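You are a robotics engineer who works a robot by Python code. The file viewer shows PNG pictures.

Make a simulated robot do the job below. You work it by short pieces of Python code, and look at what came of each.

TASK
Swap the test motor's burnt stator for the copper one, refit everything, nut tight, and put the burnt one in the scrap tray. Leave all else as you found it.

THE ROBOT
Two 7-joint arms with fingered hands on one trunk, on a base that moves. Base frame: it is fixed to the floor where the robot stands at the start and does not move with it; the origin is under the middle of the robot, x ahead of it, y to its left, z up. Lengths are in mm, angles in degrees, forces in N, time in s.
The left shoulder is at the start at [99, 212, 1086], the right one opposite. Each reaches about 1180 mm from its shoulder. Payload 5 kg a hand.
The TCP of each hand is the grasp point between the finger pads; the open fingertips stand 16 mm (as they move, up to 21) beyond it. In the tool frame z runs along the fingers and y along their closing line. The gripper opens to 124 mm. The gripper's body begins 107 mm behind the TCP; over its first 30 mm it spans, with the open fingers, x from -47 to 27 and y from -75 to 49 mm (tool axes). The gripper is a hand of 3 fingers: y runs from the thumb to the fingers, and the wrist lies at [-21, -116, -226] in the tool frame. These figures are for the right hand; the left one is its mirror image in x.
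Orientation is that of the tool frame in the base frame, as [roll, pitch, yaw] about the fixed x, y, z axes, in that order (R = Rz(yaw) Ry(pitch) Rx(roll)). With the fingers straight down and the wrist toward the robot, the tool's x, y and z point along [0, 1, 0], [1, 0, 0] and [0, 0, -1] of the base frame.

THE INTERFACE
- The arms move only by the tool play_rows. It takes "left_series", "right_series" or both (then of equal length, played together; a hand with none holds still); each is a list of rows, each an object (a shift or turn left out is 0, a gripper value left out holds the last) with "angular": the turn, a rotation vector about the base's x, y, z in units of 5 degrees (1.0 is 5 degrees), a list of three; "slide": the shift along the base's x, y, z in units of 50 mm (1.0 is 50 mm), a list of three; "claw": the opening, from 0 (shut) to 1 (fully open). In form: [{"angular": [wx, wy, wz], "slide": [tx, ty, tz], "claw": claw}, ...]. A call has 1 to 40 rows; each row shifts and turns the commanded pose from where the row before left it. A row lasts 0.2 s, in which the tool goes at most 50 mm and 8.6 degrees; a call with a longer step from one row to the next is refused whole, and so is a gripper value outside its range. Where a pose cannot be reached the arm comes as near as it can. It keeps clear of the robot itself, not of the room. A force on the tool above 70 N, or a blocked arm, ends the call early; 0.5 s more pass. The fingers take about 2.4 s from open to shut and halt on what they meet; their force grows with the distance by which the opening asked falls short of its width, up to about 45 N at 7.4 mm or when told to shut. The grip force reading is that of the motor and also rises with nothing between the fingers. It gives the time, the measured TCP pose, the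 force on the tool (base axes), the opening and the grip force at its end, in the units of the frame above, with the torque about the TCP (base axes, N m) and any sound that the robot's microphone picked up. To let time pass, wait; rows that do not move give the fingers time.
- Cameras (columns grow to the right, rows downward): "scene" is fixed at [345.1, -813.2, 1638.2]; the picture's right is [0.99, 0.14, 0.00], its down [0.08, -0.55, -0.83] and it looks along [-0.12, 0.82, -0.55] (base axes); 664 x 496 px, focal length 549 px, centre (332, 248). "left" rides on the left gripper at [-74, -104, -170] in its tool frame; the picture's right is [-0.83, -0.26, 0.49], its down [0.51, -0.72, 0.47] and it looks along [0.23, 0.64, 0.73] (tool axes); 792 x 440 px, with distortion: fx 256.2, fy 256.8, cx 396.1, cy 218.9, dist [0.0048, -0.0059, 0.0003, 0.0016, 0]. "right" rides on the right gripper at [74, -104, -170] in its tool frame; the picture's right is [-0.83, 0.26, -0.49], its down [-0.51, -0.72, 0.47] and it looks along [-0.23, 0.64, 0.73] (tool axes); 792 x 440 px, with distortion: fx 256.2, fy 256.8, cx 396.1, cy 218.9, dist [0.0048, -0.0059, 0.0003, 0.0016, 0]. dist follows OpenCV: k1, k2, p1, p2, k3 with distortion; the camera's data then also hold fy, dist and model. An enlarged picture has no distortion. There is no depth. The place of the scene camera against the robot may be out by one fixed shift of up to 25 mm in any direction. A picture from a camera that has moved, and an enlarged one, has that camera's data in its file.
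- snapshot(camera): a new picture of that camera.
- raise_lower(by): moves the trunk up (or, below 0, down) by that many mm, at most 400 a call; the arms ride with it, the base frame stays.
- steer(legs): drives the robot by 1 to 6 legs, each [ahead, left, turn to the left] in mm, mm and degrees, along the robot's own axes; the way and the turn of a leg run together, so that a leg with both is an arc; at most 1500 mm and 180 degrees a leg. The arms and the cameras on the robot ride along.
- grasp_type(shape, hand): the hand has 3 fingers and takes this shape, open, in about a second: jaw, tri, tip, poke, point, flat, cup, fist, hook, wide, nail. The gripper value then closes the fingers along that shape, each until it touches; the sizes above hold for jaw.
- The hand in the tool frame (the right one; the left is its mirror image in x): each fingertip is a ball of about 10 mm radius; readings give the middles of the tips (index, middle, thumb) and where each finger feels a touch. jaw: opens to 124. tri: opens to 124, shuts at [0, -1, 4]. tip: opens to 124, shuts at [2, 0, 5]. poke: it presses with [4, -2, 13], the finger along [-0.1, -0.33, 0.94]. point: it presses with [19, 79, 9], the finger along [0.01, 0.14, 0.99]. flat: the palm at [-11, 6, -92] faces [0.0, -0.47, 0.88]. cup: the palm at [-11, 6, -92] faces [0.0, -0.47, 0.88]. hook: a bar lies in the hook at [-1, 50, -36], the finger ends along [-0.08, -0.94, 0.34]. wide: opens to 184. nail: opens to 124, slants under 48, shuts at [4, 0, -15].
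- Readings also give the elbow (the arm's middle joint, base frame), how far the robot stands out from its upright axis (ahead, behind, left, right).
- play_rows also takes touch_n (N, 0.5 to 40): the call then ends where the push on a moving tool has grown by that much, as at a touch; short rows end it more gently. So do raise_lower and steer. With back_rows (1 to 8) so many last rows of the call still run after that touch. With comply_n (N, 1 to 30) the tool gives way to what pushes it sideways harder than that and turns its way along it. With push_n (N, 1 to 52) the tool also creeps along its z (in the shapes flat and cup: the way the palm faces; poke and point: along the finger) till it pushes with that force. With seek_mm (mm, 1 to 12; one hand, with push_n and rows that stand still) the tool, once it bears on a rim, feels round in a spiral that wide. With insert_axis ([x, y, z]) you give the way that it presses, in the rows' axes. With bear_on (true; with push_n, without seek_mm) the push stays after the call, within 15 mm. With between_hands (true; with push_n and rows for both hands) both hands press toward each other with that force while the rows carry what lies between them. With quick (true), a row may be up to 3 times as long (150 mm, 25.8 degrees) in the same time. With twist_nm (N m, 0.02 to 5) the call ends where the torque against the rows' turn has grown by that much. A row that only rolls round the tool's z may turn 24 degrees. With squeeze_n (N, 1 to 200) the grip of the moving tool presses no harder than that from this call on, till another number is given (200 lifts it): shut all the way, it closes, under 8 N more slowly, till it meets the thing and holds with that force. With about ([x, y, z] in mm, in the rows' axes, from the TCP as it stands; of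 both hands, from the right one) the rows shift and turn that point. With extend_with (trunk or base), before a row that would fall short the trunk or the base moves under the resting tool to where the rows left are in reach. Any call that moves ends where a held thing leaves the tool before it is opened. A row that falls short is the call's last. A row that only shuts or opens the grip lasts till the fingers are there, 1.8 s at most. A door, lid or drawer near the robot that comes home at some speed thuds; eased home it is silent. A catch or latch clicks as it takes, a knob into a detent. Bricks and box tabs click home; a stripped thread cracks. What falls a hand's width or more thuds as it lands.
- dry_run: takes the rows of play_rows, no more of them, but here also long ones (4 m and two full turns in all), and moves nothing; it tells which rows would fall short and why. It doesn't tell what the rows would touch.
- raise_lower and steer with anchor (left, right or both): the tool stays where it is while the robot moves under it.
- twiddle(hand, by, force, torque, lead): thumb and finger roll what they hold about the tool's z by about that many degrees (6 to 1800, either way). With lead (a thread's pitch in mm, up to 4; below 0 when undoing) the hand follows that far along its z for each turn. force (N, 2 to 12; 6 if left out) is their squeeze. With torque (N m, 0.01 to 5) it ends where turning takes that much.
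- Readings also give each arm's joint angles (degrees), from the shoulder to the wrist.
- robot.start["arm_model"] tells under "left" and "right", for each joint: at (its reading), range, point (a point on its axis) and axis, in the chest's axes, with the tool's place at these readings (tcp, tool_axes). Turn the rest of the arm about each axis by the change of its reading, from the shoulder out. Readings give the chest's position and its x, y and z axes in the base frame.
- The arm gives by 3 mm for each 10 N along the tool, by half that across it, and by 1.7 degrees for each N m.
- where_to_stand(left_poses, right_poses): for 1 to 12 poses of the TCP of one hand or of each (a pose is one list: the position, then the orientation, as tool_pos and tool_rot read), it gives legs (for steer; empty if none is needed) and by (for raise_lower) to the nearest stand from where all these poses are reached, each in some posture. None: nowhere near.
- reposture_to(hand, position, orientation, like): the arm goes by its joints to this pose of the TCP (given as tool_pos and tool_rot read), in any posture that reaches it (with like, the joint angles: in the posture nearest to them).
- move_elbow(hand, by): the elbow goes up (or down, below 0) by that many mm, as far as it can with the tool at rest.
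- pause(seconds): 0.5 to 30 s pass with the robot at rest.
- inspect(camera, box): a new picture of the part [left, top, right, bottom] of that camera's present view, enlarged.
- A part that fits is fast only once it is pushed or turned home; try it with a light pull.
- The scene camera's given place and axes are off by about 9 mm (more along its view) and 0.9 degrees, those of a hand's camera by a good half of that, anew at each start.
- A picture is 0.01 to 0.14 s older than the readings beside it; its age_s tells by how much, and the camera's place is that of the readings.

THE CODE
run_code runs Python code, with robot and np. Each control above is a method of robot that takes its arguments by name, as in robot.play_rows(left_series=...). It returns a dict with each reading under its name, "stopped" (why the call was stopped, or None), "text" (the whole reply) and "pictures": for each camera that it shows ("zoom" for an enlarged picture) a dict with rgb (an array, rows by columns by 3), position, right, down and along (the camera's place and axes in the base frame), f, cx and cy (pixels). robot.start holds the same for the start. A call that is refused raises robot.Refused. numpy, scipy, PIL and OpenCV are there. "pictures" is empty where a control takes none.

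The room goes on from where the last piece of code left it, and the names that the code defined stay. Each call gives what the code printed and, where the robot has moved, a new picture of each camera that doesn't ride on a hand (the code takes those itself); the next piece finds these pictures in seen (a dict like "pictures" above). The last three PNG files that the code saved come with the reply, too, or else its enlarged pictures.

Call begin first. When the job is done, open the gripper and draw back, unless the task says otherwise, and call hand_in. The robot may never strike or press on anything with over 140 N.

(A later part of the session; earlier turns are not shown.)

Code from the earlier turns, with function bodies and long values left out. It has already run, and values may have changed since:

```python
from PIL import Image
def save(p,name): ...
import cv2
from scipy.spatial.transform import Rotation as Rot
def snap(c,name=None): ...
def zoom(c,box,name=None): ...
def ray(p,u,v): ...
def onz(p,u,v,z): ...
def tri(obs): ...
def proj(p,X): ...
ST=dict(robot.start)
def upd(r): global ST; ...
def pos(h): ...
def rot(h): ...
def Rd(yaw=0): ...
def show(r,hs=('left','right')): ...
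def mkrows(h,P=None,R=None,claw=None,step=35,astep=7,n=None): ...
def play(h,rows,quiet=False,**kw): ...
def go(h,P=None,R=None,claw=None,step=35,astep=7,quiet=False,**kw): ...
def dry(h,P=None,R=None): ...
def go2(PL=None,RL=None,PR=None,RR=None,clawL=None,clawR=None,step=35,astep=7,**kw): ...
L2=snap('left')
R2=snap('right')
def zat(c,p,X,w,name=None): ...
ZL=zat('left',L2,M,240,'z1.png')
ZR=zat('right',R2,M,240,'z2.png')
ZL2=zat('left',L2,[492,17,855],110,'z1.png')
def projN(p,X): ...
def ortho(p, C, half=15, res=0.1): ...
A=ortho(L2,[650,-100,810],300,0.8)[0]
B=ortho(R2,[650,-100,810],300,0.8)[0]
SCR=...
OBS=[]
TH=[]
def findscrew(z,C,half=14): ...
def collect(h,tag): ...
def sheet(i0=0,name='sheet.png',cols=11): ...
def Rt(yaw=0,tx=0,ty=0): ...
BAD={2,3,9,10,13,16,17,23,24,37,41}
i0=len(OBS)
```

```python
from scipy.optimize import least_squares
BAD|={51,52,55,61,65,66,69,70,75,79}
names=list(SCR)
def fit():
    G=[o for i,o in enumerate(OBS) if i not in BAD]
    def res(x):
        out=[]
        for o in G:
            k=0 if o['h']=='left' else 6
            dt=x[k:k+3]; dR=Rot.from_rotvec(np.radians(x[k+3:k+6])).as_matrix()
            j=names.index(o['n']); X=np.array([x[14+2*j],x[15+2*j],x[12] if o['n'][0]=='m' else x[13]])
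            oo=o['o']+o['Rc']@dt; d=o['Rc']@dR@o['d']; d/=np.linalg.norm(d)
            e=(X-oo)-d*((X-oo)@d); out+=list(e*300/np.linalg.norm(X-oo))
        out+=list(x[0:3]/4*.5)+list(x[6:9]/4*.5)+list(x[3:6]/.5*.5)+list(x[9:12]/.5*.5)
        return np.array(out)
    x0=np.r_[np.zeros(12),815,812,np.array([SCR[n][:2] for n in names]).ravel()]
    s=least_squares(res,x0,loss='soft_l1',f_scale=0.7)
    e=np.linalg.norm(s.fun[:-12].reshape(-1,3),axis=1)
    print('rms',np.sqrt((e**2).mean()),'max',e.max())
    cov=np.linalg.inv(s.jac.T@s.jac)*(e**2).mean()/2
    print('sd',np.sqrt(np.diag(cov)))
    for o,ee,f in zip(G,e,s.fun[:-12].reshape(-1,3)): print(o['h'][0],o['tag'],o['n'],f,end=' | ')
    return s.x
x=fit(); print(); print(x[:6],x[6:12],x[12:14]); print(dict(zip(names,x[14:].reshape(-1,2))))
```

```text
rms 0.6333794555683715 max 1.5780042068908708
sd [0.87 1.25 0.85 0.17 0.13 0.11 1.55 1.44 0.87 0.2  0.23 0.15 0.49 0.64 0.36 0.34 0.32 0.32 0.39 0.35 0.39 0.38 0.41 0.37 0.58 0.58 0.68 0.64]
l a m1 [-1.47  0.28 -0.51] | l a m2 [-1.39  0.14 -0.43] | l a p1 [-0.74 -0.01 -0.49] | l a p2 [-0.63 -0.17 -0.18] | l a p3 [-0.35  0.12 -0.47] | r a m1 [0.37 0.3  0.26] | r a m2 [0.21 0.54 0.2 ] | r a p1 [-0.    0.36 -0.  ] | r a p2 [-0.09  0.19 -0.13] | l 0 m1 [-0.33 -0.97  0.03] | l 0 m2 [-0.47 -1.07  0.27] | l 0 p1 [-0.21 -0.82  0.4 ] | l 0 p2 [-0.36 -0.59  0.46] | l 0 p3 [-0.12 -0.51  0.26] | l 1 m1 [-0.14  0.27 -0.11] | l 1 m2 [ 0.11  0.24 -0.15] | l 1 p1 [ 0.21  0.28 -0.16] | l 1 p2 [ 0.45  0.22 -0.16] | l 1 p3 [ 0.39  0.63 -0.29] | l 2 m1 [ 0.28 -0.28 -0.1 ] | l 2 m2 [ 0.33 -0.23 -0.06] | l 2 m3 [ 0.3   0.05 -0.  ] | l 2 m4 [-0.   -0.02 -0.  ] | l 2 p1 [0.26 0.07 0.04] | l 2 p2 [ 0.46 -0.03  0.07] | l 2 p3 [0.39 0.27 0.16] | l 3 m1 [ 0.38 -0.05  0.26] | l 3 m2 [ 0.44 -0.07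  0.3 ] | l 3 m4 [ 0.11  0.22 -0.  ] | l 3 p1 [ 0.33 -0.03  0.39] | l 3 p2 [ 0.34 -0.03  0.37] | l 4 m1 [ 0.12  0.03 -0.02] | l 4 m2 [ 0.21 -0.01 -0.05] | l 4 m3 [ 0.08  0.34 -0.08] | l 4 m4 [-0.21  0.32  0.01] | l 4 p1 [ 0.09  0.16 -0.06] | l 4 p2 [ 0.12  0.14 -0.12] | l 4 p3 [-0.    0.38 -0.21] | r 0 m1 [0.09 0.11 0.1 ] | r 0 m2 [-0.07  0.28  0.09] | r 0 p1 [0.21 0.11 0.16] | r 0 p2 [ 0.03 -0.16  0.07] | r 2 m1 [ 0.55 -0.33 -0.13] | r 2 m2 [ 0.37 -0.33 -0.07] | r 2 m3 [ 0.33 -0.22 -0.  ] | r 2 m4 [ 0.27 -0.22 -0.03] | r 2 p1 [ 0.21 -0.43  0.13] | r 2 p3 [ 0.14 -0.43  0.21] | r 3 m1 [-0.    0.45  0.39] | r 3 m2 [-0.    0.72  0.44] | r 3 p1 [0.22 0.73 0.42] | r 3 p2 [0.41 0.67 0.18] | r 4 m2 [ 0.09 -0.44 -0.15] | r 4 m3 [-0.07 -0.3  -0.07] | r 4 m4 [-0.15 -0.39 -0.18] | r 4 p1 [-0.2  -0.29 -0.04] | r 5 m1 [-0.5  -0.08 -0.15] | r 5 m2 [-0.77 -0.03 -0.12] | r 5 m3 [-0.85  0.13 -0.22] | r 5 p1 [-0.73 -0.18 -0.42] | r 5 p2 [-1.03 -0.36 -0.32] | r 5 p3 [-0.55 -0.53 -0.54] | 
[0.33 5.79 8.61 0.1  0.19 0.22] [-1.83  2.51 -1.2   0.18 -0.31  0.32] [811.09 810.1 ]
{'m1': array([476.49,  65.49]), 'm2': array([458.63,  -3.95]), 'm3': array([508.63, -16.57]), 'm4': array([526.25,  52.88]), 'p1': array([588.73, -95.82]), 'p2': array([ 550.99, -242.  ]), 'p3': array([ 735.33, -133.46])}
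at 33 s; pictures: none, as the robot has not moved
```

```python
CAL={'left':x[0:6].copy(),'right':x[6:12].copy()}
SCR={n:[*x[14+2*i:16+2*i],x[12] if n[0]=='m' else x[13]] for i,n in enumerate(names)}
def corr(p,c):
    if c not in CAL or p.get('corr'): return p
    q=dict(p); Rc=np.stack([p['right'],p['down'],p['along']],1)
    q['position']=np.array(p['position'])+Rc@CAL[c][:3]
    R2=Rc@Rot.from_rotvec(np.radians(CAL[c][3:])).as_matrix()
    q['right'],q['down'],q['along']=R2.T; q['corr']=True
    return q
snap_raw,zoom_raw=snap,zoom
def snap(c,name=None): return corr(snap_raw(c,name),c)
def zoom(c,box,name=None): return corr(zoom_raw(c,box,name),c)
MC=np.mean([SCR[n] for n in ['m1','m2','m3','m4']],0); print(MC)
def Rside(h,psi,pitch=0):
    z=np.array([np.cos(np.radians(psi))*np.cos(np.radians(pitch)),np.sin(np.radians(psi))*np.cos(np.radians(pitch)),-np.sin(np.radians(pitch))])
    y=np.array([np.sin(np.radians(psi)),-np.cos(np.radians(psi)),0])*(1 if h=='right' else -1)
    return Rot.from_matrix(np.stack([np.cross(y,z),y,z],1))
def eul(R): return [float(a) for a in R.as_euler('xyz',degrees=True)]
print(ST['right_joint angles'],ST['right_elbow'],ST['left_joint angles'],ST['chest position'])
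for psi in (0,20,40,60):
    R=Rside('right',psi,10); P=np.array([MC[0],MC[1],835])-R.apply([0,0,90])+[0,0,60]
    print(psi,P); dry('right',P,R)
    print(robot.where_to_stand(right_poses=[[MC[0],MC[1],835]+eul(R)],left_poses=[[MC[0],MC[1],870]+eul(Rd(-30))])['text'])
```

```text
[492.5   24.46 811.09]
[126.5, 60.6, -76.2, 128.8, -115.4, 86.5, -113.4] [216.8, -613.5, 1097.2] [132.2, 71.1, -75.0, 124.7, 73.9, -84.0, 53.5] [-65.2, -0.7, 1098.3]
0 [403.87  24.46 910.63]
right hand would fall short: row 5, 6, 7, 8, 9, 10, 11, 12, 13, 14, 15, 16, 17 (row 5: joint 4 at its end (1 is at the shoulder); short by 5.0 mm and 2.0 degrees; another posture of the arm reaches the last pose; with extend_with the robot looks for a place from which the rows are in reach)
right fingertips at the last pose, as now bent (base frame): [[410.0, -47.0, 917.0], [407.0, -48.0, 892.0], [407.0, 96.0, 908.0]]
legs: []
by: 0.0
20 [409.21  -5.85 910.63]
right hand would fall short: row 5, 6, 7, 8, 9, 10, 11, 12, 13, 14, 15 (row 5: joint 4 at its end (1 is at the shoulder); short by 6.0 mm and 3.0 degrees; the last pose is in reach with the trunk moved by 50.0 mm; with extend_with the robot looks for a place from which the rows are in reach)
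right fingertips at the last pose, as now bent (base frame): [[439.0, -72.0, 917.0], [436.0, -74.0, 892.0], [387.0, 61.0, 908.0]]
legs: []
by: 0.0
40 [424.6  -32.51 910.63]
right hand would fall short: row 6, 7, 8, 9, 10, 11, 12, 13, 14 (row 6: joint 4 at its end (1 is at the shoulder); short by 9.0 mm and 4.0 degrees; the last pose is in reach with the trunk moved by 100.0 mm; with extend_with the robot looks for a place from which the rows are in reach)
right fingertips at the last pose, as now bent (base frame): [[475.0, -85.0, 917.0], [473.0, -88.0, 893.0], [380.0, 23.0, 909.0]]
legs: []
by: 100.0
60 [448.18 -52.29 910.63]
right hand would fall short: row 8, 9, 10, 11, 12, 13 (row 8: joint 4 at its end (1 is at the shoulder); short by 7.0 mm and 3.0 degrees; the last pose is in reach with the trunk moved by 50.0 mm; with extend_with the robot looks for a place from which the rows are in reach)
right fingertips at the last pose, as now bent (base frame): [[513.0, -84.0, 917.0], [512.0, -88.0, 892.0], [387.0, -16.0, 909.0]]
legs: []
by: 0.0
at 33 s; pictures: scene
```

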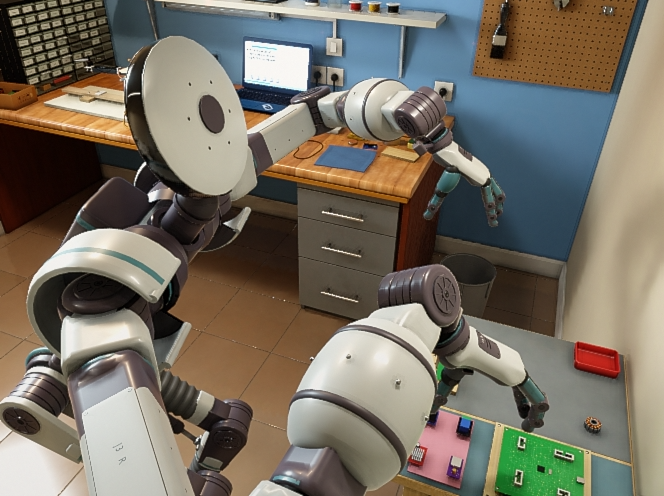

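```python
r=upd(robot.steer(legs=[[-120,0,0]])); show(r); print(r['robot x, y, heading'])
for h in ('left','right'):
    r=upd(robot.grasp_type(shape='tip',hand=h)); print(r[h+'_fingertips'],r[h+'_finger_gap'])
for psi in (0,20,40):
    R=Rside('right',psi,10); P=np.array([MC[0],MC[1],835])-R.apply([0,0,90])+[0,0,60]
    print(psi,P); dry('right',P,R)
```

```text
t 35.2 stopped: None
  left [399.3, 304.2, 1019.5] [-179.8, 0.1, 90.5] F [0.5, 0.6, 1.0] T [0.02, 0.02, -0.01] gap 124.2 gf 0.0
  right [399.3, -198.1, 961.8] [179.7, 0.2, 90.1] F [1.3, 0.0, -0.7] T [0.03, 0.03, 0.01] gap 123.6 gf 0.2
[-271.8, 0.0, 0.0]
[[-0.6, 71.3, 3.3], [12.8, -4.4, -54.9], [0.6, -71.3, 1.6]] 116.7
[[-0.2, 66.6, 4.4], [-13.4, -3.9, -55.6], [-0.2, -72.4, 2.2]] 119.3
0 [403.87  24.46 910.63]
every row is in reach
right fingertips at the last pose, as now bent (base frame): [[407.0, -42.0, 910.0], [345.0, 29.0, 907.0], [405.0, 97.0, 910.0]]
20 [409.21  -5.85 910.63]
every row is in reach
right fingertips at the last pose, as now bent (base frame): [[435.0, -68.0, 910.0], [352.0, -22.0, 907.0], [386.0, 62.0, 910.0]]
40 [424.6  -32.51 910.63]
right hand would fall short: row 10, 11, 12, 13, 14 (row 10: joint 5 at its end (1 is at the shoulder); short by 12.0 mm and 6.0 degrees; another posture of the arm reaches the last pose; with extend_with the robot looks for a place from which the rows are in reach)
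right fingertips at the last pose, as now bent (base frame): [[470.0, -82.0, 909.0], [376.0, -67.0, 907.0], [379.0, 24.0, 909.0]]
at 39 s; pictures: scene
```

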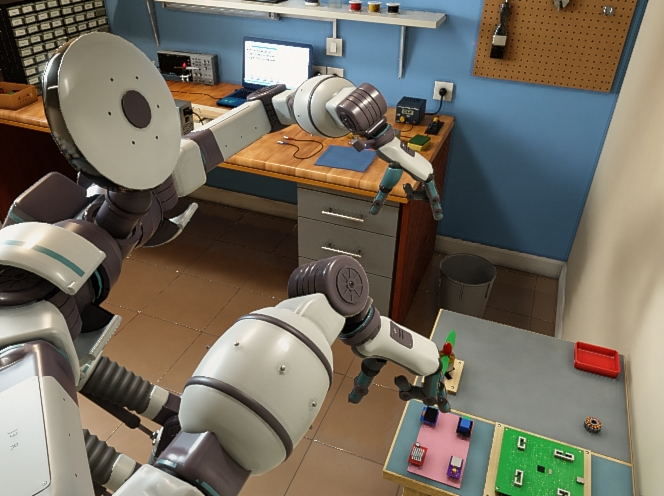

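```python
RH=Rside('right',0,10)
go('right',[370,-60,950],RH)
go('right',[400,20,860],RH); print(ST['right_elbow'],ST['right_joint angles'])
robot.pause(seconds=0.5)
R3=snap('right','right.png'); ZR3=zat('right',R3,[492.5,24.5,850],130,'z1.png')
```

```text
t 42.3 stopped: None
  right [388.9, -144.8, 956.6] [161.5, -28.1, 65.7] F [-0.1, 0.4, 0.0] T [-0.02, 0.0, 0.01] gap 119.3 gf 0.1
t 43.3 stopped: None
  right [390.9, -139.2, 953.4] [161.2, -29.1, 64.7] F [0.1, -0.4, -0.2] T [-0.01, 0.01, 0.03] gap 119.3 gf 0.1
[120.6, -591.5, 1046.2] [115.4, 56.7, -77.3, 143.8, -151.4, 96.4, -60.5]
at 46 s; pictures: scene, right.png, z1.png
```

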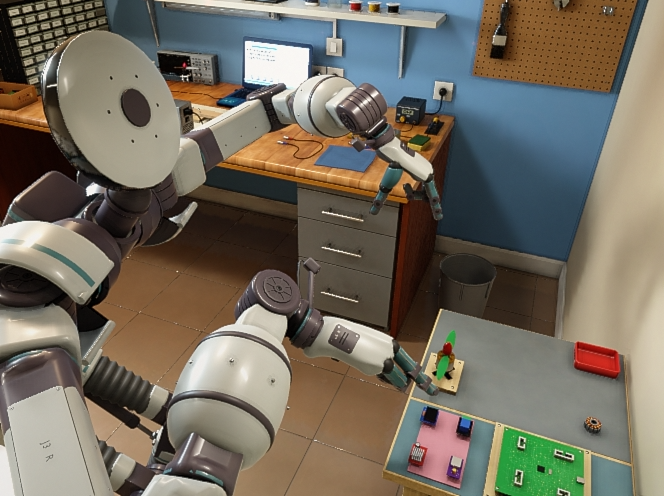

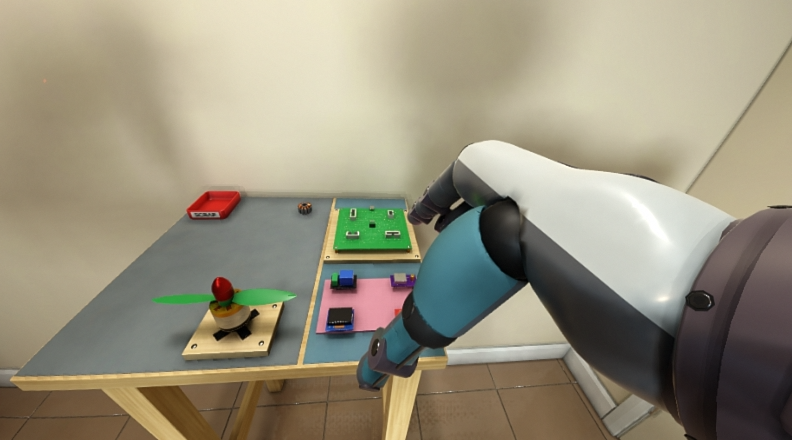

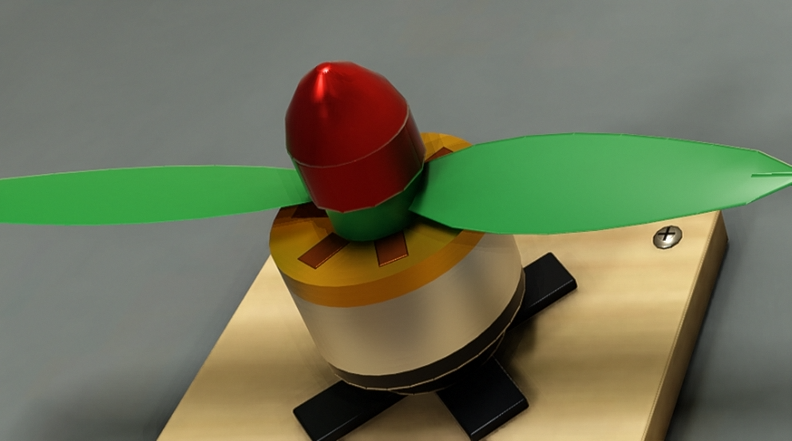

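```python
AM=robot.start['arm_model']
def fk(h,q,full=False):
    m=AM[h]; R=np.eye(3); t=np.zeros(3); pts=[]
    for i in range(7):
        a=np.array(m['axis'][i]);a=a/np.linalg.norm(a); p=np.array(m['point'][i])
        pts.append(R@p+t)
        Ri=Rot.from_rotvec(a*np.radians(q[i]-m['at'][i])).as_matrix()
        t=R@(p-Ri@p)+t; R=R@Ri
    C=np.array(ST['chest axes']).T; c=np.array(ST['chest position'])
    P=C@(R@np.array(m['tcp'])+t)+c; RR=C@R@np.array(m['tool_axes']).T
    if full: return P,Rot.from_matrix(RR),np.array([C@p+c for p in pts])
    return P,Rot.from_matrix(RR)
for h in ('left','right'):
    P,R,pts=fk(h,ST[h+'_joint angles'],True); print(P,eul(R),pos(h),ST[h+'_tool_rot'],pts[3],ST[h+'_elbow'])
def ik(h,P,R,q0,w=0.02):
    rg=np.array(AM[h]['range']); mid=rg.mean(1); hw=(rg[:,1]-rg[:,0])/2
    def res(q):
        p,r=fk(h,q); return np.r_[p-P,np.degrees((r*R.inv()).as_rotvec())*3,w*(q-q0),2*((q-mid)/hw)**4]
    s=least_squares(res,np.clip(q0,rg[:,0]+1,rg[:,1]-1),bounds=(rg[:,0],rg[:,1]))
    return s.x,np.linalg.norm(s.fun[:6])
def ikall(h,P,R,n=25):
    rg=np.array(AM[h]['range']); out=[]
    rs=np.random.RandomState(0)
    for i in range(n):
        q,e=ik(h,np.array(P,float),R,rs.uniform(rg[:,0],rg[:,1]),0.0)
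        if e<1 and not any(np.abs(q-o).max()<8 for o in out): out.append(q)
    for q in out: print(q.round(0),'elbow',fk(h,q,True)[2][3].round(0))
    return out
go_raw=go
def go(h,P=None,R=None,claw=None,step=35,astep=7,quiet=False,**kw):
    rows=mkrows(h,P,R,claw,step,astep)
    if 'extend_with' not in kw:
        rr=mkrows(h,P,R,claw,n=min(40,len(rows)))
        t=robot.dry_run(**{h+'_series':rr})['text']
        if 'every row is in reach' not in t: raise RuntimeError(t)
    return go_raw(h,P,R,claw,step,astep,quiet,**kw)
for psi in (-15,0,20):
    print(psi); ikall('right',[492,24,835],Rside('right',psi,10),12)
print('left'); ikall('left',[492,24,870],Rd(0),12);
```

```text
[ 397.56  303.46 1019.42] [-179.77556396117123, 0.13502633169666897, 90.52629375822929] [ 397.9  303.5 1019.7] [-179.8, 0.1, 90.5] [  14.48  653.48 1118.49] [14.5, 651.8, 1119.7]
[ 391.12 -140.24  953.62] [161.1522916597145, -29.038907114208047, 64.80088789223053] [ 390.9 -139.2  953.4] [161.2, -29.1, 64.7] [ 119.06 -592.16 1044.13] [120.6, -591.5, 1046.2]
-15
[  56.  -13.  -41.   96.  -82. -100.  145.] elbow [ 14. -84. 666.]
0
[ 52.  -6. -42. 107. -72. -89. 141.] elbow [ -10. -136.  644.]
20
[ 135.   11. -132.  117.   18. -110. -138.] elbow [ 303. -274. 1142.]
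[ 48.   1. -38. 117. -55. -71. 133.] elbow [ -42. -200.  628.]
left
[126.  36. -89. 113.  54. -82.  79.] elbow [ 237.  466. 1091.]
[ 131.   36.  -95.  113. -124.   79.  -99.] elbow [ 236.  465. 1120.]
at 46 s; pictures: none, as the robot has not moved
```

```python
for psi in (35,50,65):
  for pitch in (10,25):
    print(psi,pitch); ikall('right',[492,24,835],Rside('right',psi,pitch),14)
```

```text
35 10
[ 128.   25. -126.  121.   -4.  -97. -154.] elbow [ 277. -387. 1085.]
[ 45.   5. -32. 121. -38. -58. 122.] elbow [ -62. -238.  623.]
[ 49.  11. -37. 121. 143.  63. -51.] elbow [ -32. -284.  636.]
35 25
[ 140.   21. -130.  123.   16.  -90. -157.] elbow [ 279. -357. 1176.]
[ 53.   6. -34. 123. -28. -77. 110.] elbow [  -5. -243.  640.]
[ 49.   1. -30. 123. 150.  74. -76.] elbow [ -28. -205.  632.]
50 10
[ 128.   34. -126.  122.  -17.  -78. -157.] elbow [ 245. -453. 1082.]
[ 45.  10. -26. 122. -14. -48. 108.] elbow [ -62. -282.  628.]
[ 77.  39. -66. 122. 157.  62. -22.] elbow [  98. -484.  799.]
50 25
[ 53.  13. -30. 124.  -8. -68. 102.] elbow [  -1. -304.  651.]
[ 141.   29. -133.  124.    3.  -73. -162.] elbow [ 254. -419. 1177.]
65 10
[ 127.   41. -124.  120.  -28.  -56. -156.] elbow [ 210. -505. 1078.]
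[ 48.  17. -23. 120.  14. -41.  93.] elbow [ -40. -340.  646.]
[  43.    0.  -11.  120. -156.   47. -114.] elbow [ -77. -207.  619.]
65 25
[ 56.  21. -28. 122.  13. -59.  92.] elbow [  13. -364.  674.]
[ 142.   35. -135.  122.   -9.  -54. -164.] elbow [ 227. -465. 1180.]
at 46 s; pictures: none, as the robot has not moved
```

```python
r=upd(robot.steer(legs=[[-280,0,0]])); show(r); print(r['robot x, y, heading'])
RH=Rside('right',50,10)
Pst=np.array([MC[0],MC[1],835])-RH.apply([0,0,100])+[0,0,60]+[-280,0,0]
print(Pst)
q,e=ik('right',Pst,RH,np.array([45,10,-26,122,-14,-48,108.])); print(q,e)
r=upd(robot.reposture_to(hand='right',position=list(map(float,Pst)),orientation=eul(RH),like=list(map(float,q)))); show(r); print(r['right_joint angles'],r['right_elbow'])
```

```text
t 51.8 stopped: stopped in leg 1: the robot was blocked (the scanner: something stands in the base's way); the commanded pose is now the measured one
  left [324.6, 302.9, 1019.0] [-179.8, 0.1, 90.4] F [0.2, 0.4, 0.4] T [0.01, 0.0, 0.0] gap 116.9 gf 0.1
  right [317.5, -140.6, 953.4] [161.1, -29.0, 64.7] F [-0.4, -0.1, 0.0] T [-0.01, 0.0, 0.02] gap 119.3 gf 0.0
[-342.9, 0.7, -0.0]
[149.2  -50.98 912.36]
[  8.98  16.27 -21.22 144.   -52.41 -17.37 139.72] 77.7246045122963
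Traceback (most recent call last):
  File "code16", line 7, in <module>
    r=upd(robot.reposture_to(hand='right',position=list(map(float,Pst)),orientation=eul(RH),like=list(map(float,q)))); show(r); print(r['right_joint angles'],r['right_elbow'])
          ~~~~~~~~~~~~~~~~~~^^^^^^^^^^^^^^^^^^^^^^^^^^^^^^^^^^^^^^^^^^^^^^^^^^^^^^^^^^^^^^^^^^^^^^^^^^^^^^^^^^^^^^^^
Refused: it found no way there; nothing moved
at 52 s; pictures: scene
```

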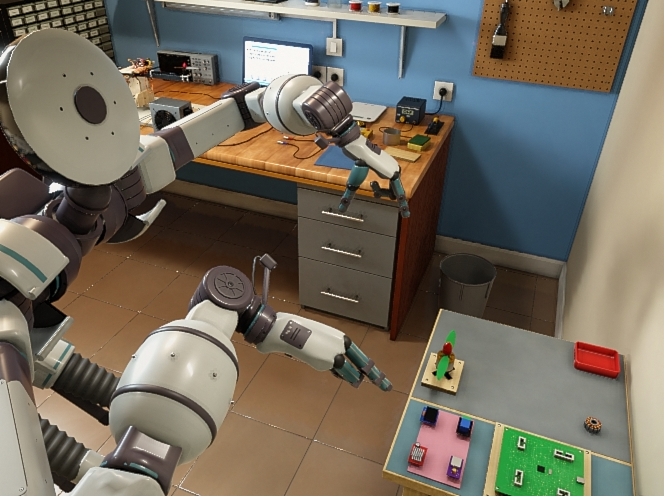

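```python
r=upd(robot.raise_lower(by=200)); show(r); print(r['chest position'],r['chest axes'],r['right_joint angles'])
Pst=np.array([400,-100,1110.])
q,e=ik('right',Pst,RH,np.array([45,10,-26,122,-14,-48,108.])); print(q,e)
q0=np.array(ST['right_joint angles'])
for s in np.linspace(0,1,9):
    P,R,pts=fk('right',q0+(q-q0)*s,True); print(P.round(0),R.apply([0,0,1]),pts[3].round(0),pts[5].round(0))
```

```text
t 57.5 stopped: None
  left [325.2, 301.0, 1217.1] [-179.7, 0.3, 90.4] F [-0.6, -0.2, -0.4] T [-0.05, 0.01, -0.01] gap 116.9 gf 0.0
  right [317.4, -142.1, 1151.7] [161.4, -28.8, 64.6] F [-0.7, -0.1, 0.2] T [0.01, 0.05, -0.01] gap 119.3 gf 0.0
[-300.6, -0.2, 1294.5] [[0.9228, -0.0006, -0.3854], [0.0006, 1.0, -0.0001], [0.3854, -0.0002, 0.9228]] [92.4, 53.7, -66.2, 138.4, -153.5, 95.9, -68.6]
[ 37.36  22.65 -16.37 127.02   5.64 -52.67 105.56] 0.007550699656811276
[ 318. -142. 1151.] [ 0.49  0.28 -0.83] [  13. -578. 1193.] [ 109. -158. 1295.]
[ 269.  -12. 1132.] [ 0.19  0.78 -0.59] [  22. -558. 1151.] [ 118. -147. 1286.]
[ 212.   78. 1175.] [ 0.02  1.   -0.07] [  22. -536. 1107.] [ 127. -140. 1275.]
[ 188.  112. 1252.] [0.16 0.89 0.43] [  15. -513. 1061.] [ 136. -137. 1262.]
[ 211.   94. 1321.] [0.51 0.63 0.58] [   0. -489. 1016.] [ 146. -140. 1245.]
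[ 269.   45. 1346.] [0.81 0.46 0.37] [ -23. -465.  972.] [ 155. -147. 1225.]
[ 336.  -14. 1314.] [0.87 0.49 0.03] [ -54. -439.  931.] [ 162. -160. 1198.]
[ 387.  -67. 1230.] [ 0.76  0.63 -0.17] [ -92. -413.  895.] [ 167. -177. 1166.]
[ 400. -100. 1110.] [ 0.63  0.75 -0.17] [-136. -387.  865.] [ 166. -199. 1128.]
at 58 s; pictures: scene
```

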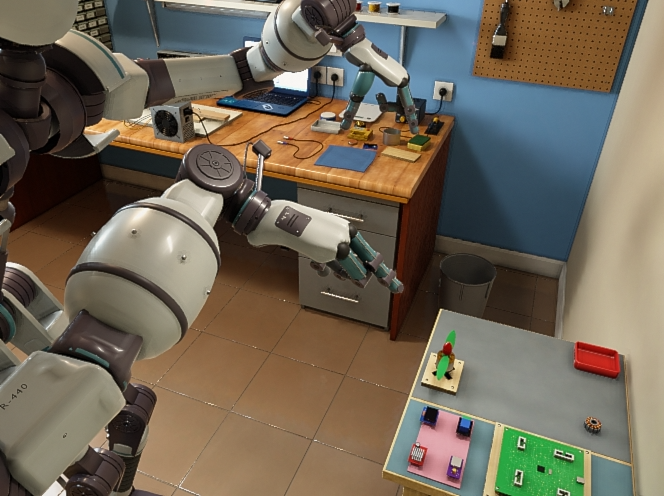

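```python
r=upd(robot.reposture_to(hand='right',position=list(map(float,Pst)),orientation=eul(RH),like=list(map(float,q)))); show(r); print(r['right_joint angles'],r['right_elbow'])
```

```text
t 66.1 stopped: None
  left [324.9, 302.8, 1220.7] [-179.8, 0.3, 90.5] F [-0.6, -1.3, 0.1] T [0.03, -0.01, -0.01] gap 116.9 gf 0.0
  right [400.6, -99.5, 1110.3] [179.0, -80.1, 50.9] F [0.3, 0.7, 0.1] T [0.01, 0.0, 0.01] gap 119.3 gf 0.0
[76.5, 56.4, -71.0, 126.8, -11.4, -54.8, 165.8] [-39.5, -590.8, 1126.3]
at 66 s; pictures: scene
```

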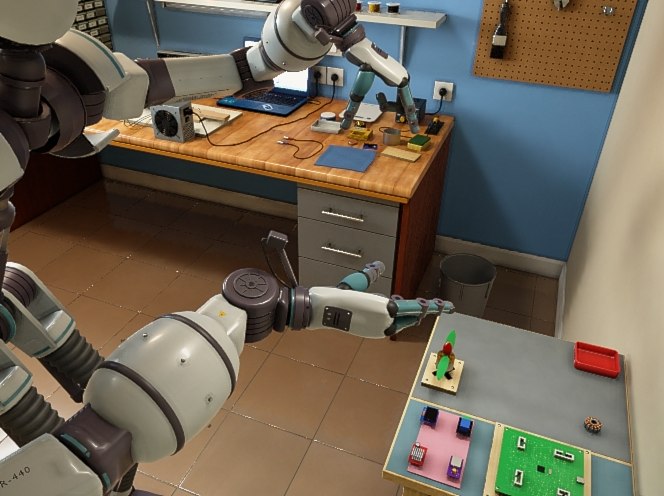

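```python
r=upd(robot.move_elbow(hand='right',by=-230)); show(r,('right',)); print(r['right_joint angles'],r['right_elbow'])
r=upd(robot.raise_lower(by=-160)); show(r); print(r['right_joint angles'],r['right_elbow'],r['chest position'])
go('right',[350,-130,960],RH)
r=upd(robot.steer(legs=[[60,0,0]])); show(r); print(r['robot x, y, heading'],r['right_joint angles'],r['right_elbow'])
```

```text
t 71.0 stopped: None
  right [400.5, -99.6, 1110.6] [179.1, -79.9, 51.0] F [-0.2, -0.3, -0.6] T [0.01, -0.04, 0.01] gap 119.3 gf 0.1
[39.9, 30.1, -22.3, 126.7, 2.5, -51.5, 116.1] [-123.5, -440.1, 898.7]
t 73.8 stopped: None
  left [324.5, 302.2, 1061.0] [-179.5, 0.0, 90.5] F [0.0, -0.4, -0.3] T [-0.03, 0.01, 0.0] gap 116.9 gf 0.0
  right [399.1, -100.9, 950.7] [-178.7, -80.1, 48.5] F [-0.1, 0.1, -0.6] T [0.0, -0.01, -0.01] gap 119.3 gf 0.0
[42.0, 3.2, -3.7, 131.4, 11.4, -57.1, 80.3] [-150.9, -235.8, 658.0] [-267.7, -0.3, 1139.9]
t 75.3 stopped: None
  right [350.3, -127.4, 958.8] [179.1, -79.7, 51.2] F [0.7, -0.3, 0.3] T [0.0, -0.02, 0.0] gap 119.3 gf 0.0
t 77.2 stopped: None
  left [383.4, 302.3, 1060.8] [-179.7, 0.1, 90.5] F [0.2, -0.1, -0.2] T [0.03, -0.03, 0.02] gap 116.9 gf 0.1
  right [410.4, -129.3, 959.8] [178.5, -79.7, 51.8] F [-0.4, -0.4, 0.2] T [-0.01, 0.0, 0.01] gap 119.3 gf 0.1
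[-279.0, 0.5, 0.1] [37.8, 13.0, -3.8, 138.0, 13.5, -57.5, 88.3] [-120.9, -314.0, 665.4]
at 78 s; pictures: scene
```

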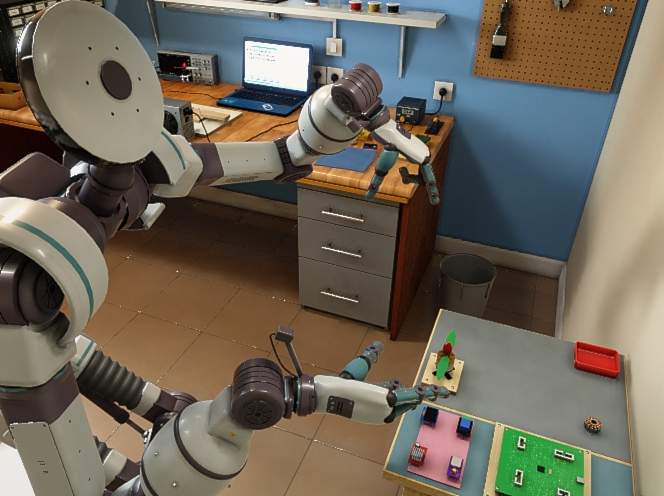

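```python
RH=Rside('right',30,5)
go('right',[385,-60,900],RH,claw=0.5)
go('right',[385,-40,830],RH,claw=0.5); print(ST['right_joint angles'],ST['right_elbow'],ST['right_fingertips'])
upd(robot.pause(seconds=0.6))
R3=snap('right','right.png'); ZR3=zat('right',R3,[492.5,24.5,850],130,'z1.png'); print(ZR3['position'])
ZR3b=zat('right',R3,[492.5,24.5,850],230,'z2.png')
```

```text
t 81.1 stopped: None
  right [388.1, -60.7, 899.8] [-178.3, -85.2, 28.0] F [-1.0, 1.6, 0.2] T [0.04, -0.01, 0.0] gap 72.4 gf 9.6
t 82.8 stopped: None
  right [382.8, -39.8, 829.7] [-179.0, -85.2, 29.3] F [0.2, 0.9, -0.5] T [0.02, 0.02, -0.02] gap 61.4 gf 0.1
[25.2, 5.7, -26.8, 128.4, -50.7, -46.1, 131.4] [-232.9, -242.7, 654.9] [[-0.4, 39.7, 4.7], [-13.1, -4.0, -57.1], [-0.7, -42.1, 4.5]]
[187.94 -29.33 918.03]
at 86 s; pictures: scene, right.png, z1.png, z2.png
```

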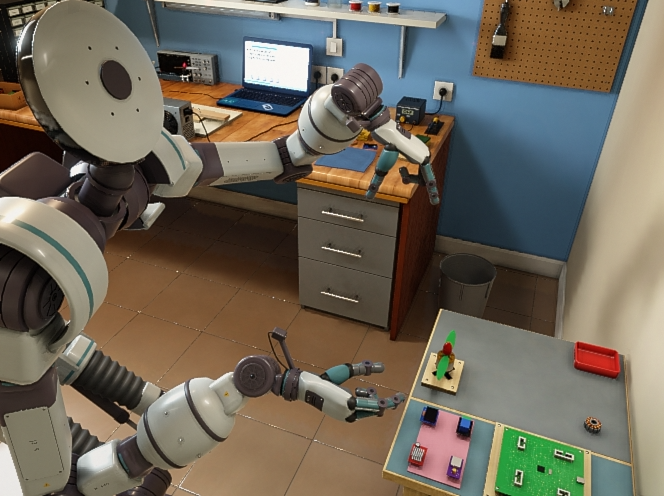

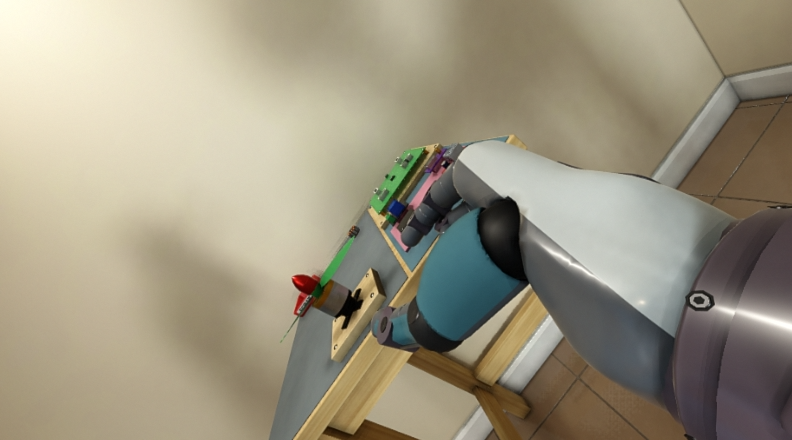

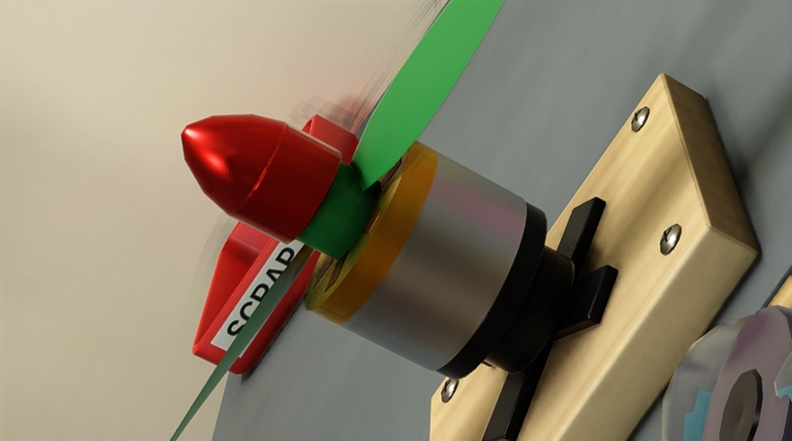

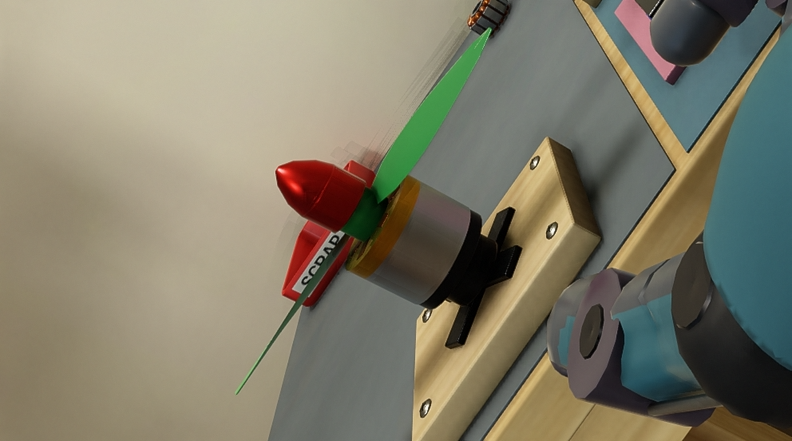

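```python
def elev(p,C,hw=35,hh=45,res=0.1,grid=5,marks=()):
    C=np.array(C,float); d=C-np.array(p['position']); el=np.degrees(np.arctan2(-d[2],np.hypot(d[0],d[1]))); d[2]=0; d/=np.linalg.norm(d)
    r=np.array([d[1],-d[0],0.])
    nw,nh=int(2*hw/res),int(2*hh/res)
    a=(np.arange(nw)-nw/2)*res; b=(np.arange(nh)-nh/2)*res
    X=C+a[None,:,None]*r+(-b)[:,None,None]*np.array([0,0,1.])
    uv=projN(p,X).reshape(nh,nw,2).astype(np.float32)
    im=cv2.remap(p['rgb'],uv[...,0],uv[...,1],cv2.INTER_CUBIC).copy()
    ov=im.copy()
    for z in np.arange(np.ceil((C[2]-hh)/grid)*grid,C[2]+hh,grid):
        y=int(round((C[2]-z)/res+nh/2)); cv2.line(ov,(0,y),(nw,y),(255,255,255),1); cv2.putText(im,f'{z:.0f}',(2,y-2),0,0.4,(0,255,255),1); cv2.putText(ov,f'{z:.0f}',(2,y-2),0,0.4,(0,255,255),1)
    for s in np.arange(-np.floor(hw/grid)*grid,hw,grid):
        xx=int(round(s/res+nw/2)); cv2.line(ov,(xx,0),(xx,nh),(255,255,255) if s else (255,0,255),1); cv2.putText(im,f'{s:.0f}',(xx+2,12),0,0.4,(0,255,255),1); cv2.putText(ov,f'{s:.0f}',(xx+2,12),0,0.4,(0,255,255),1)
    im=cv2.addWeighted(im,0.72,ov,0.28,0)
    o=np.array(p['position'])
    for m in marks:
        m=np.array(m,float); Xm=o+(m-o)*((C-o)@d)/((m-o)@d)
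        cv2.drawMarker(im,(int(round((Xm-C)@r/res+nw/2)),int(round((C[2]-Xm[2])/res+nh/2))),(255,255,0),cv2.MARKER_CROSS,14,1)
    cv2.putText(im,f'right=({r[0]:.2f},{r[1]:.2f}) elev={el:.0f}',(40,nh-8),0,0.5,(255,255,0),1)
    return im
def put(ims,name):
    H=max(i.shape[0] for i in ims)
    Image.fromarray(np.hstack([np.pad(i,((0,H-i.shape[0]),(0,4),(0,0))) for i in ims])).save(name)
S=seen['scene']; ZS=zat('scene',S,[492.5,24.5,850],80)
put([elev(ZR3b,[492.5,24.5,850],45,50,marks=[SCR[n] for n in ['m1','m2','m3','m4']]),elev(ZS,[492.5,24.5,850],35,50,marks=[SCR[n] for n in ['m1','m2','m3','m4']])],'e.png')
```

```text
at 88 s; pictures: e.png
```

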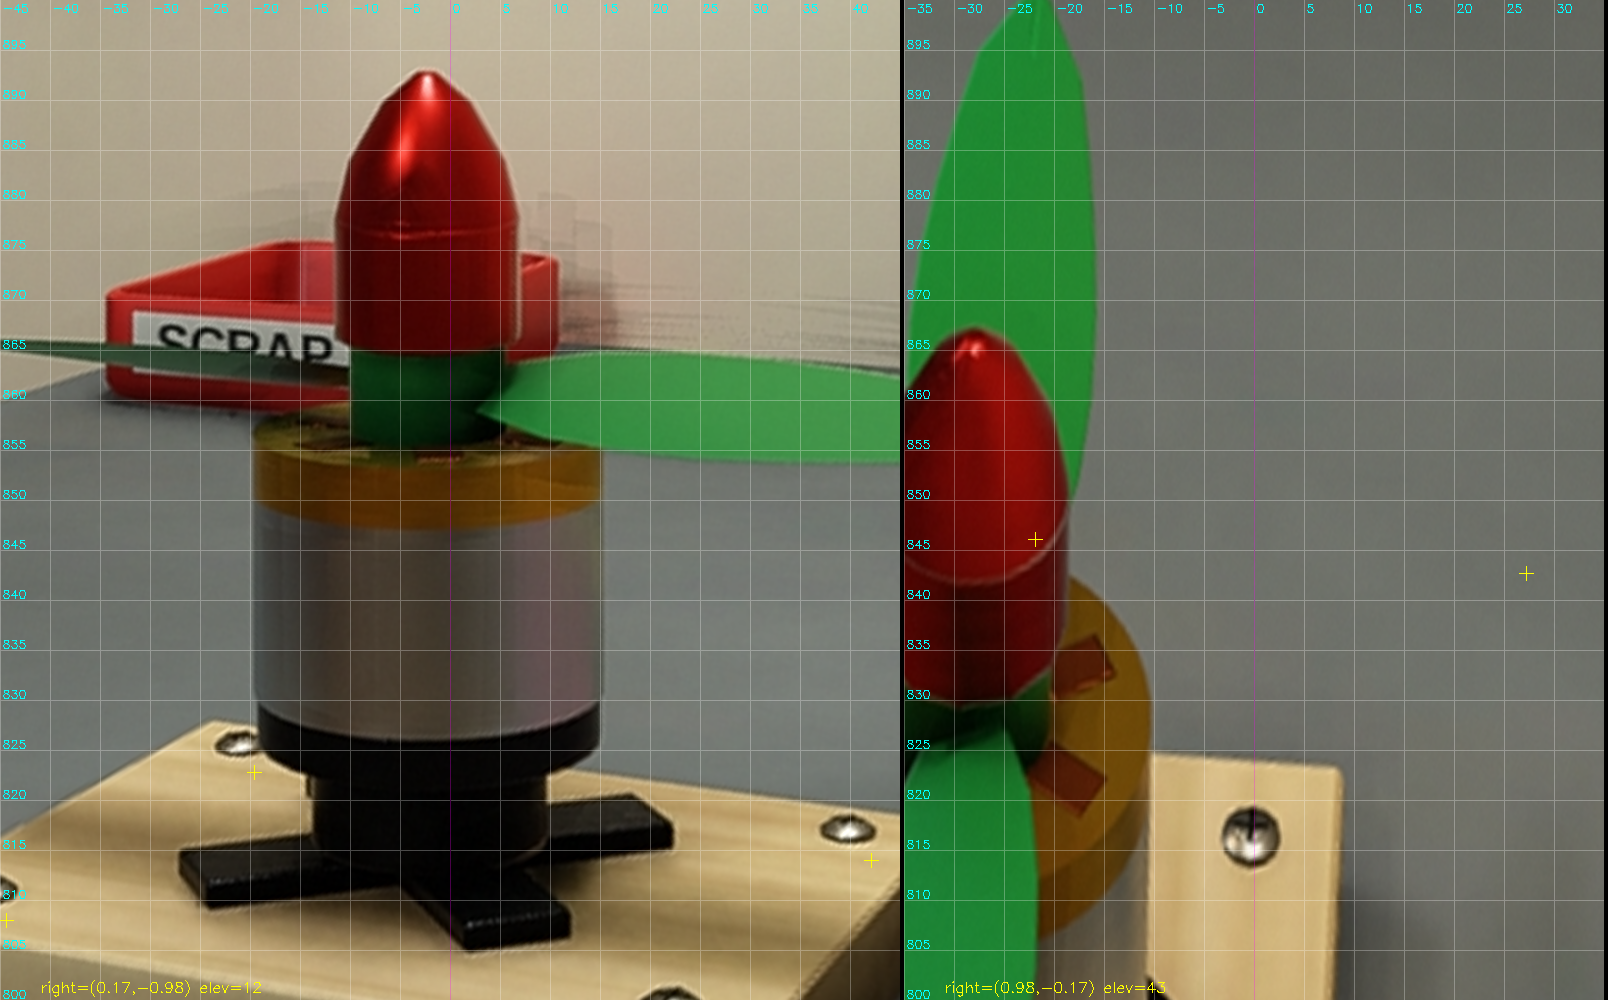

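```python
def addobs(h,z,n,u,v,tag):
    # z: corrected picture; store the ray in the nominal camera frame
    Rc2=np.stack([z['right'],z['down'],z['along']],1)
    Rc=Rc2@Rot.from_rotvec(np.radians(CAL[h][3:])).as_matrix().T
    o=np.array(z['position'])-Rc@CAL[h][:3]
    d=np.array([(u-z['cx'])/z['f'],(v-z['cy'])/z['f'],1.]); d/=np.linalg.norm(d)
    OBS.append(dict(h=h,n=n,o=o,Rc=Rc,d=d,s=0,tag=tag)); TH.append(np.zeros((120,120,3),np.uint8))
for n,(u,v) in dict(m3=(535.5,162),m2=(552,231),m1=(425.5,408.5)).items(): addobs('right',ZR3b,n,u,v,'s0')
def collect(h,tag,only=None):
    p=snap(h)
    for n,C in SCR.items():
        if only and n not in only: continue
        u,v=proj(p,C)
        if not(25<u<767 and 20<v<420): continue
        if (np.array(C)-p['position'])@p['along']<50: continue
        z=zat(h,p,C,110)
        X,s,im,c=findscrew(z,C)
        im=im.copy(); cv2.circle(im,c,32,(255,0,255),2)
        im=cv2.resize(im,(120,120)); cv2.putText(im,f'{len(OBS)} {n} {s:.0f}',(2,12),0,0.42,(255,255,255),1)
        addobs(h,z,n,*proj(z,X),tag); OBS[-1]['s']=s; TH[-1]=im
    return p
i0=len(OBS)
for i,(P,R) in enumerate([([400,-50,940],Rside('right',30,5)),([470,-10,980],Rside('right',45,10)),([440,-20,970],Rside('right',15,20))]):
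    go('right',P,R); upd(robot.pause(seconds=0.5)); collect('right',f's{i+1}')
go('right',[385,-70,900],Rside('right',30,5))
for i,(P,R) in enumerate([([500,130,960],Rd(0)),([492,24,950],Rd(-14)),([492,24,950],Rd(-60)),([520,60,950],Rd(-90))]):
    go('left',P,R); upd(robot.pause(seconds=0.5)); collect('left',f's{i+1}'); print(ST['left_joint angles'])
sheet(i0)
```

```text
t 91.4 stopped: None
  right [399.8, -48.5, 939.6] [179.6, -84.5, 30.6] F [-0.9, 0.3, 0.0] T [0.0, 0.01, 0.01] gap 61.4 gf 0.0
t 97.9 stopped: None
  right [468.6, -11.5, 979.6] [179.8, -80.3, 44.5] F [-0.3, -0.4, 0.3] T [-0.02, 0.01, 0.0] gap 61.4 gf 0.0
t 104.9 stopped: None
  right [439.6, -20.1, 971.9] [179.9, -69.9, 15.4] F [0.2, 0.2, 0.3] T [0.02, 0.01, 0.01] gap 61.4 gf 0.0
t 111.4 stopped: None
  right [385.5, -67.7, 899.4] [-178.6, -85.3, 28.8] F [0.3, -0.1, 0.3] T [0.0, 0.0, 0.02] gap 61.4 gf 0.2
t 113.9 stopped: None
  left [500.5, 130.5, 958.4] [-179.6, -0.2, 90.1] F [-0.2, 0.6, 0.4] T [0.02, -0.03, -0.03] gap 116.9 gf 0.0
[97.3, 37.0, -47.7, 111.0, 44.4, -99.5, 51.1]
t 120.5 stopped: None
  left [490.6, 23.8, 950.1] [179.8, -0.5, 75.7] F [0.2, -0.6, -0.6] T [0.01, 0.0, 0.0] gap 116.9 gf 0.0
[98.2, 29.2, -51.3, 109.6, 45.1, -95.5, 44.8]
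t 127.7 stopped: None
  left [491.5, 21.9, 950.6] [-179.8, 0.2, 30.0] F [-1.2, 0.8, 0.3] T [0.0, -0.02, -0.02] gap 116.9 gf 0.1
[98.5, 30.8, -47.8, 99.4, 73.4, -83.1, -3.9]
t 134.5 stopped: None
  left [521.3, 60.3, 949.2] [179.5, 0.0, -0.5] F [-0.3, -0.9, 0.3] T [0.0, 0.01, 0.01] gap 116.9 gf 0.0
[101.6, 28.3, -46.7, 83.4, 91.3, -90.8, -42.3]
at 139 s; pictures: scene, sheet.png
```

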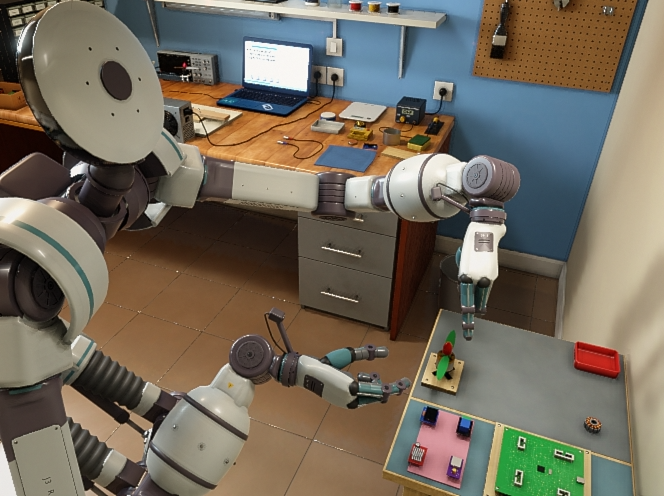

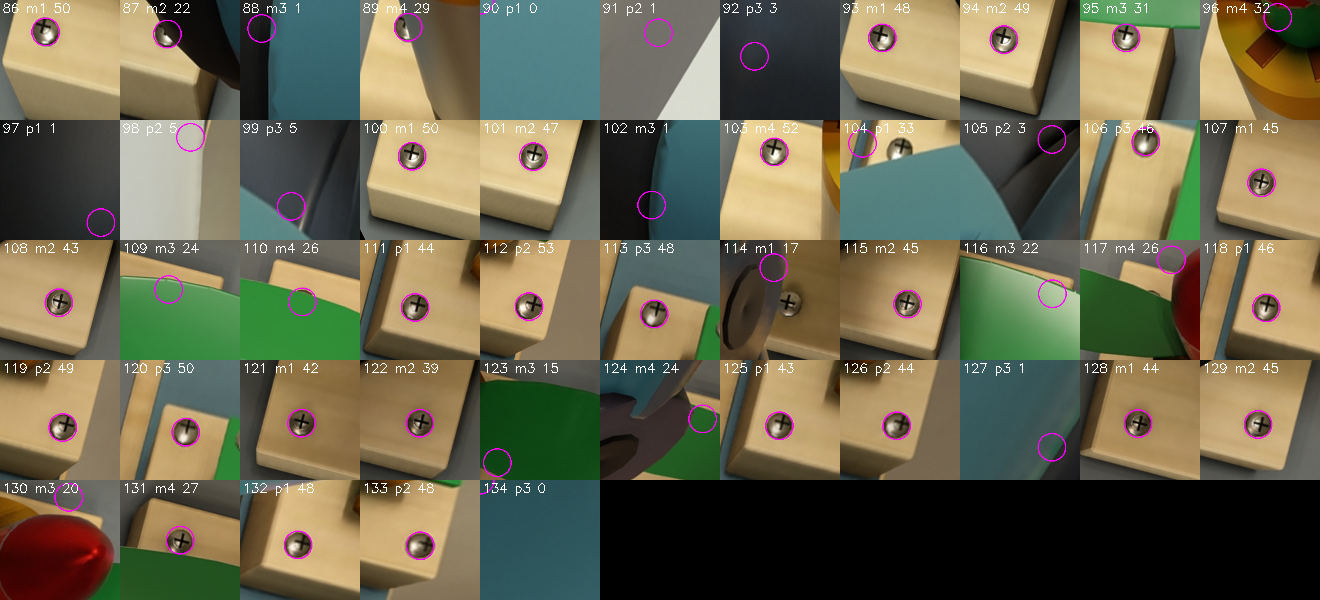

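```python
BAD|={87,88,89,90,91,92,96,97,98,99,102,104,105,106,109,110,114,116,117,123,124,127,130,131,134}
def fit2(shift=False):
    G=[o for i,o in enumerate(OBS) if i not in BAD]
    views=sorted({(o['h'],str(o['tag'])) for o in G}); nv=len(views)
    def res(x):
        out=[]; V=x[31:].reshape(nv,6)
        for o in G:
            k=0 if o['h']=='left' else 6; v=V[views.index((o['h'],str(o['tag'])))]
            dt=x[k:k+3]; dR=Rot.from_rotvec(np.radians(x[k+3:k+6]+v[3:])).as_matrix()
            j=names.index(o['n']); X=np.array([x[14+2*j],x[15+2*j],x[12] if o['n'][0]=='m' else x[13]])
            if shift and str(o['tag'])[0]!='s': X=X+x[28:31]
            oo=o['o']+o['Rc']@dt+v[:3]; d=o['Rc']@dR@o['d']; d/=np.linalg.norm(d)
            e=(X-oo)-d*((X-oo)@d); out+=list(e*300/np.linalg.norm(X-oo)/0.2)
        out+=list(x[0:3]/4)+list(x[6:9]/4)+list(x[3:6]/.4)+list(x[9:12]/.4)+list(x[28:31]/3)+list((V/np.array([.4,.4,.4,.08,.08,.08])).ravel())
        return np.array(out)
    x0=np.r_[CAL['left'],CAL['right'],811,810,np.array([SCR[n][:2] for n in names]).ravel(),np.zeros(3+6*nv)]
    s=least_squares(res,x0,loss='soft_l1',f_scale=2,max_nfev=30)
    print('cost',s.cost,'obs rms',0.2*np.sqrt((s.fun[:3*len(G)]**2).sum()/len(G)))
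    sd=np.sqrt(np.diag(np.linalg.inv(s.jac.T@s.jac))); x=s.x
    print('L',x[:6],sd[:6]);print('R',x[6:12],sd[6:12]);print('z',x[12:14],sd[12:14],'shift',x[28:31],'MC',x[14:22].reshape(4,2).mean(0),sd[14:16])
    for v,a in zip(views,x[31:].reshape(nv,6)): print(v,a,end=';')
    print()
    return x
xa=fit2(); xb=fit2(True)
```

```text
cost 37.0642065232775 obs rms 0.09480800112714127
L [-2.72  4.47  5.78  0.02  0.25  0.11] [0.46 0.6  0.65 0.09 0.07 0.08]
R [-0.32 -1.37 -4.11 -0.17 -0.19  0.23] [0.75 0.6  0.66 0.1  0.11 0.09]
z [812.35 810.51] [0.53 0.61] shift [ 0. -0. -0.] MC [493.38  24.8 ] [0.35 0.33]
('left', '0') [-0.35 -0.42  0.02  0.04  0.1  -0.01];('left', '1') [-0.18  0.52 -0.16 -0.15  0.   -0.02];('left', '2') [ 0.27 -0.34 -0.31  0.06  0.05 -0.04];('left', '3') [ 0.6  -0.67  0.06  0.04 -0.03  0.  ];('left', '4') [ 0.14 -0.17 -0.36 -0.   -0.   -0.  ];('left', 'a') [-0.73  0.22 -0.1  -0.12  0.04  0.05];('left', 's1') [ 0.13  0.27  0.64  0.13 -0.01 -0.02];('left', 's2') [ 0.27  0.45  0.35  0.05 -0.11  0.03];('left', 's3') [-0.04  0.16  0.21  0.01 -0.02  0.  ];('left', 's4') [ 0.17  0.21 -0.12 -0.1  -0.02 -0.  ];('right', '0') [-0.24 -0.07  0.06 -0.03 -0.02  0.02];('right', '2') [0.07 0.03 0.18 0.04 0.01 0.01];('right', '3') [ 0.28  0.61 -0.07  0.11 -0.07  0.04];('right', '4') [-0.01 -0.24 -0.09 -0.05  0.02 -0.03];('right', '5') [-0.39 -0.26 -0.07 -0.11  0.01 -0.04];('right', 'a') [ 0.04  0.18 -0.02  0.   -0.03  0.05];('right', 's0') [ 0.13 -0.35  0.01  0.05  0.02  0.  ];('right', 's1') [-0.01 -0.02 -0.02  0.    0.01 -0.  ];('right', 's2') [-0.13 -0.    0.02 -0.01  0.01 -0.  ];('right', 's3') [-0.13 -0.09 -0.09 -0.    0.04 -0.03];
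cost 32.885822271529285 obs rms 0.08852449539214692
L [-3.01  4.11  5.64  0.02  0.29  0.11] [0.48 0.61 0.65 0.09 0.07 0.08]
R [ 0.27 -1.72 -4.42 -0.16 -0.21  0.25] [0.8  0.64 0.67 0.1  0.11 0.09]
z [812.07 810.3 ] [0.61 0.68] shift [0.54 0.45 1.04] MC [493.11  24.34] [0.41 0.39]
('left', '0') [-0.26 -0.3   0.13  0.06  0.07 -0.01];('left', '1') [-0.05  0.68 -0.08 -0.13 -0.04 -0.02];('left', '2') [ 0.25 -0.26 -0.1   0.06  0.04 -0.03];('left', '3') [ 0.81 -0.67  0.15  0.07 -0.05 -0.  ];('left', '4') [ 0.19 -0.05 -0.17  0.   -0.02  0.  ];('left', 'a') [-0.64  0.31 -0.03 -0.1   0.03  0.05];('left', 's1') [ 0.03  0.06  0.34  0.08  0.02 -0.  ];('left', 's2') [ 0.13  0.29  0.12  0.01 -0.06  0.04];('left', 's3') [-0.14  0.02  0.03  0.    0.02 -0.02];('left', 's4') [ 0.13  0.1  -0.23 -0.1   0.   -0.01];('right', '0') [-0.24 -0.08  0.1  -0.03 -0.02  0.02];('right', '2') [ 0.01  0.07  0.22  0.02 -0.    0.01];('right', '3') [ 0.36  0.72 -0.07  0.15 -0.07  0.05];('right', '4') [-0.06 -0.25 -0.09 -0.06  0.01 -0.03];('right', '5') [-0.35 -0.22 -0.08 -0.1   0.   -0.04];('right', 'a') [ 0.05  0.22  0.01  0.01 -0.04  0.05];('right', 's0') [ 0.13 -0.34 -0.05  0.04  0.03 -0.  ];('right', 's1') [-0.02 -0.03 -0.04  0.    0.01 -0.01];('right', 's2') [-0.15  0.03 -0.01 -0.02  0.01 -0.  ];('right', 's3') [-0.1  -0.13 -0.13  0.01  0.05 -0.03];
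at 139 s; pictures: none, as the robot has not moved
```

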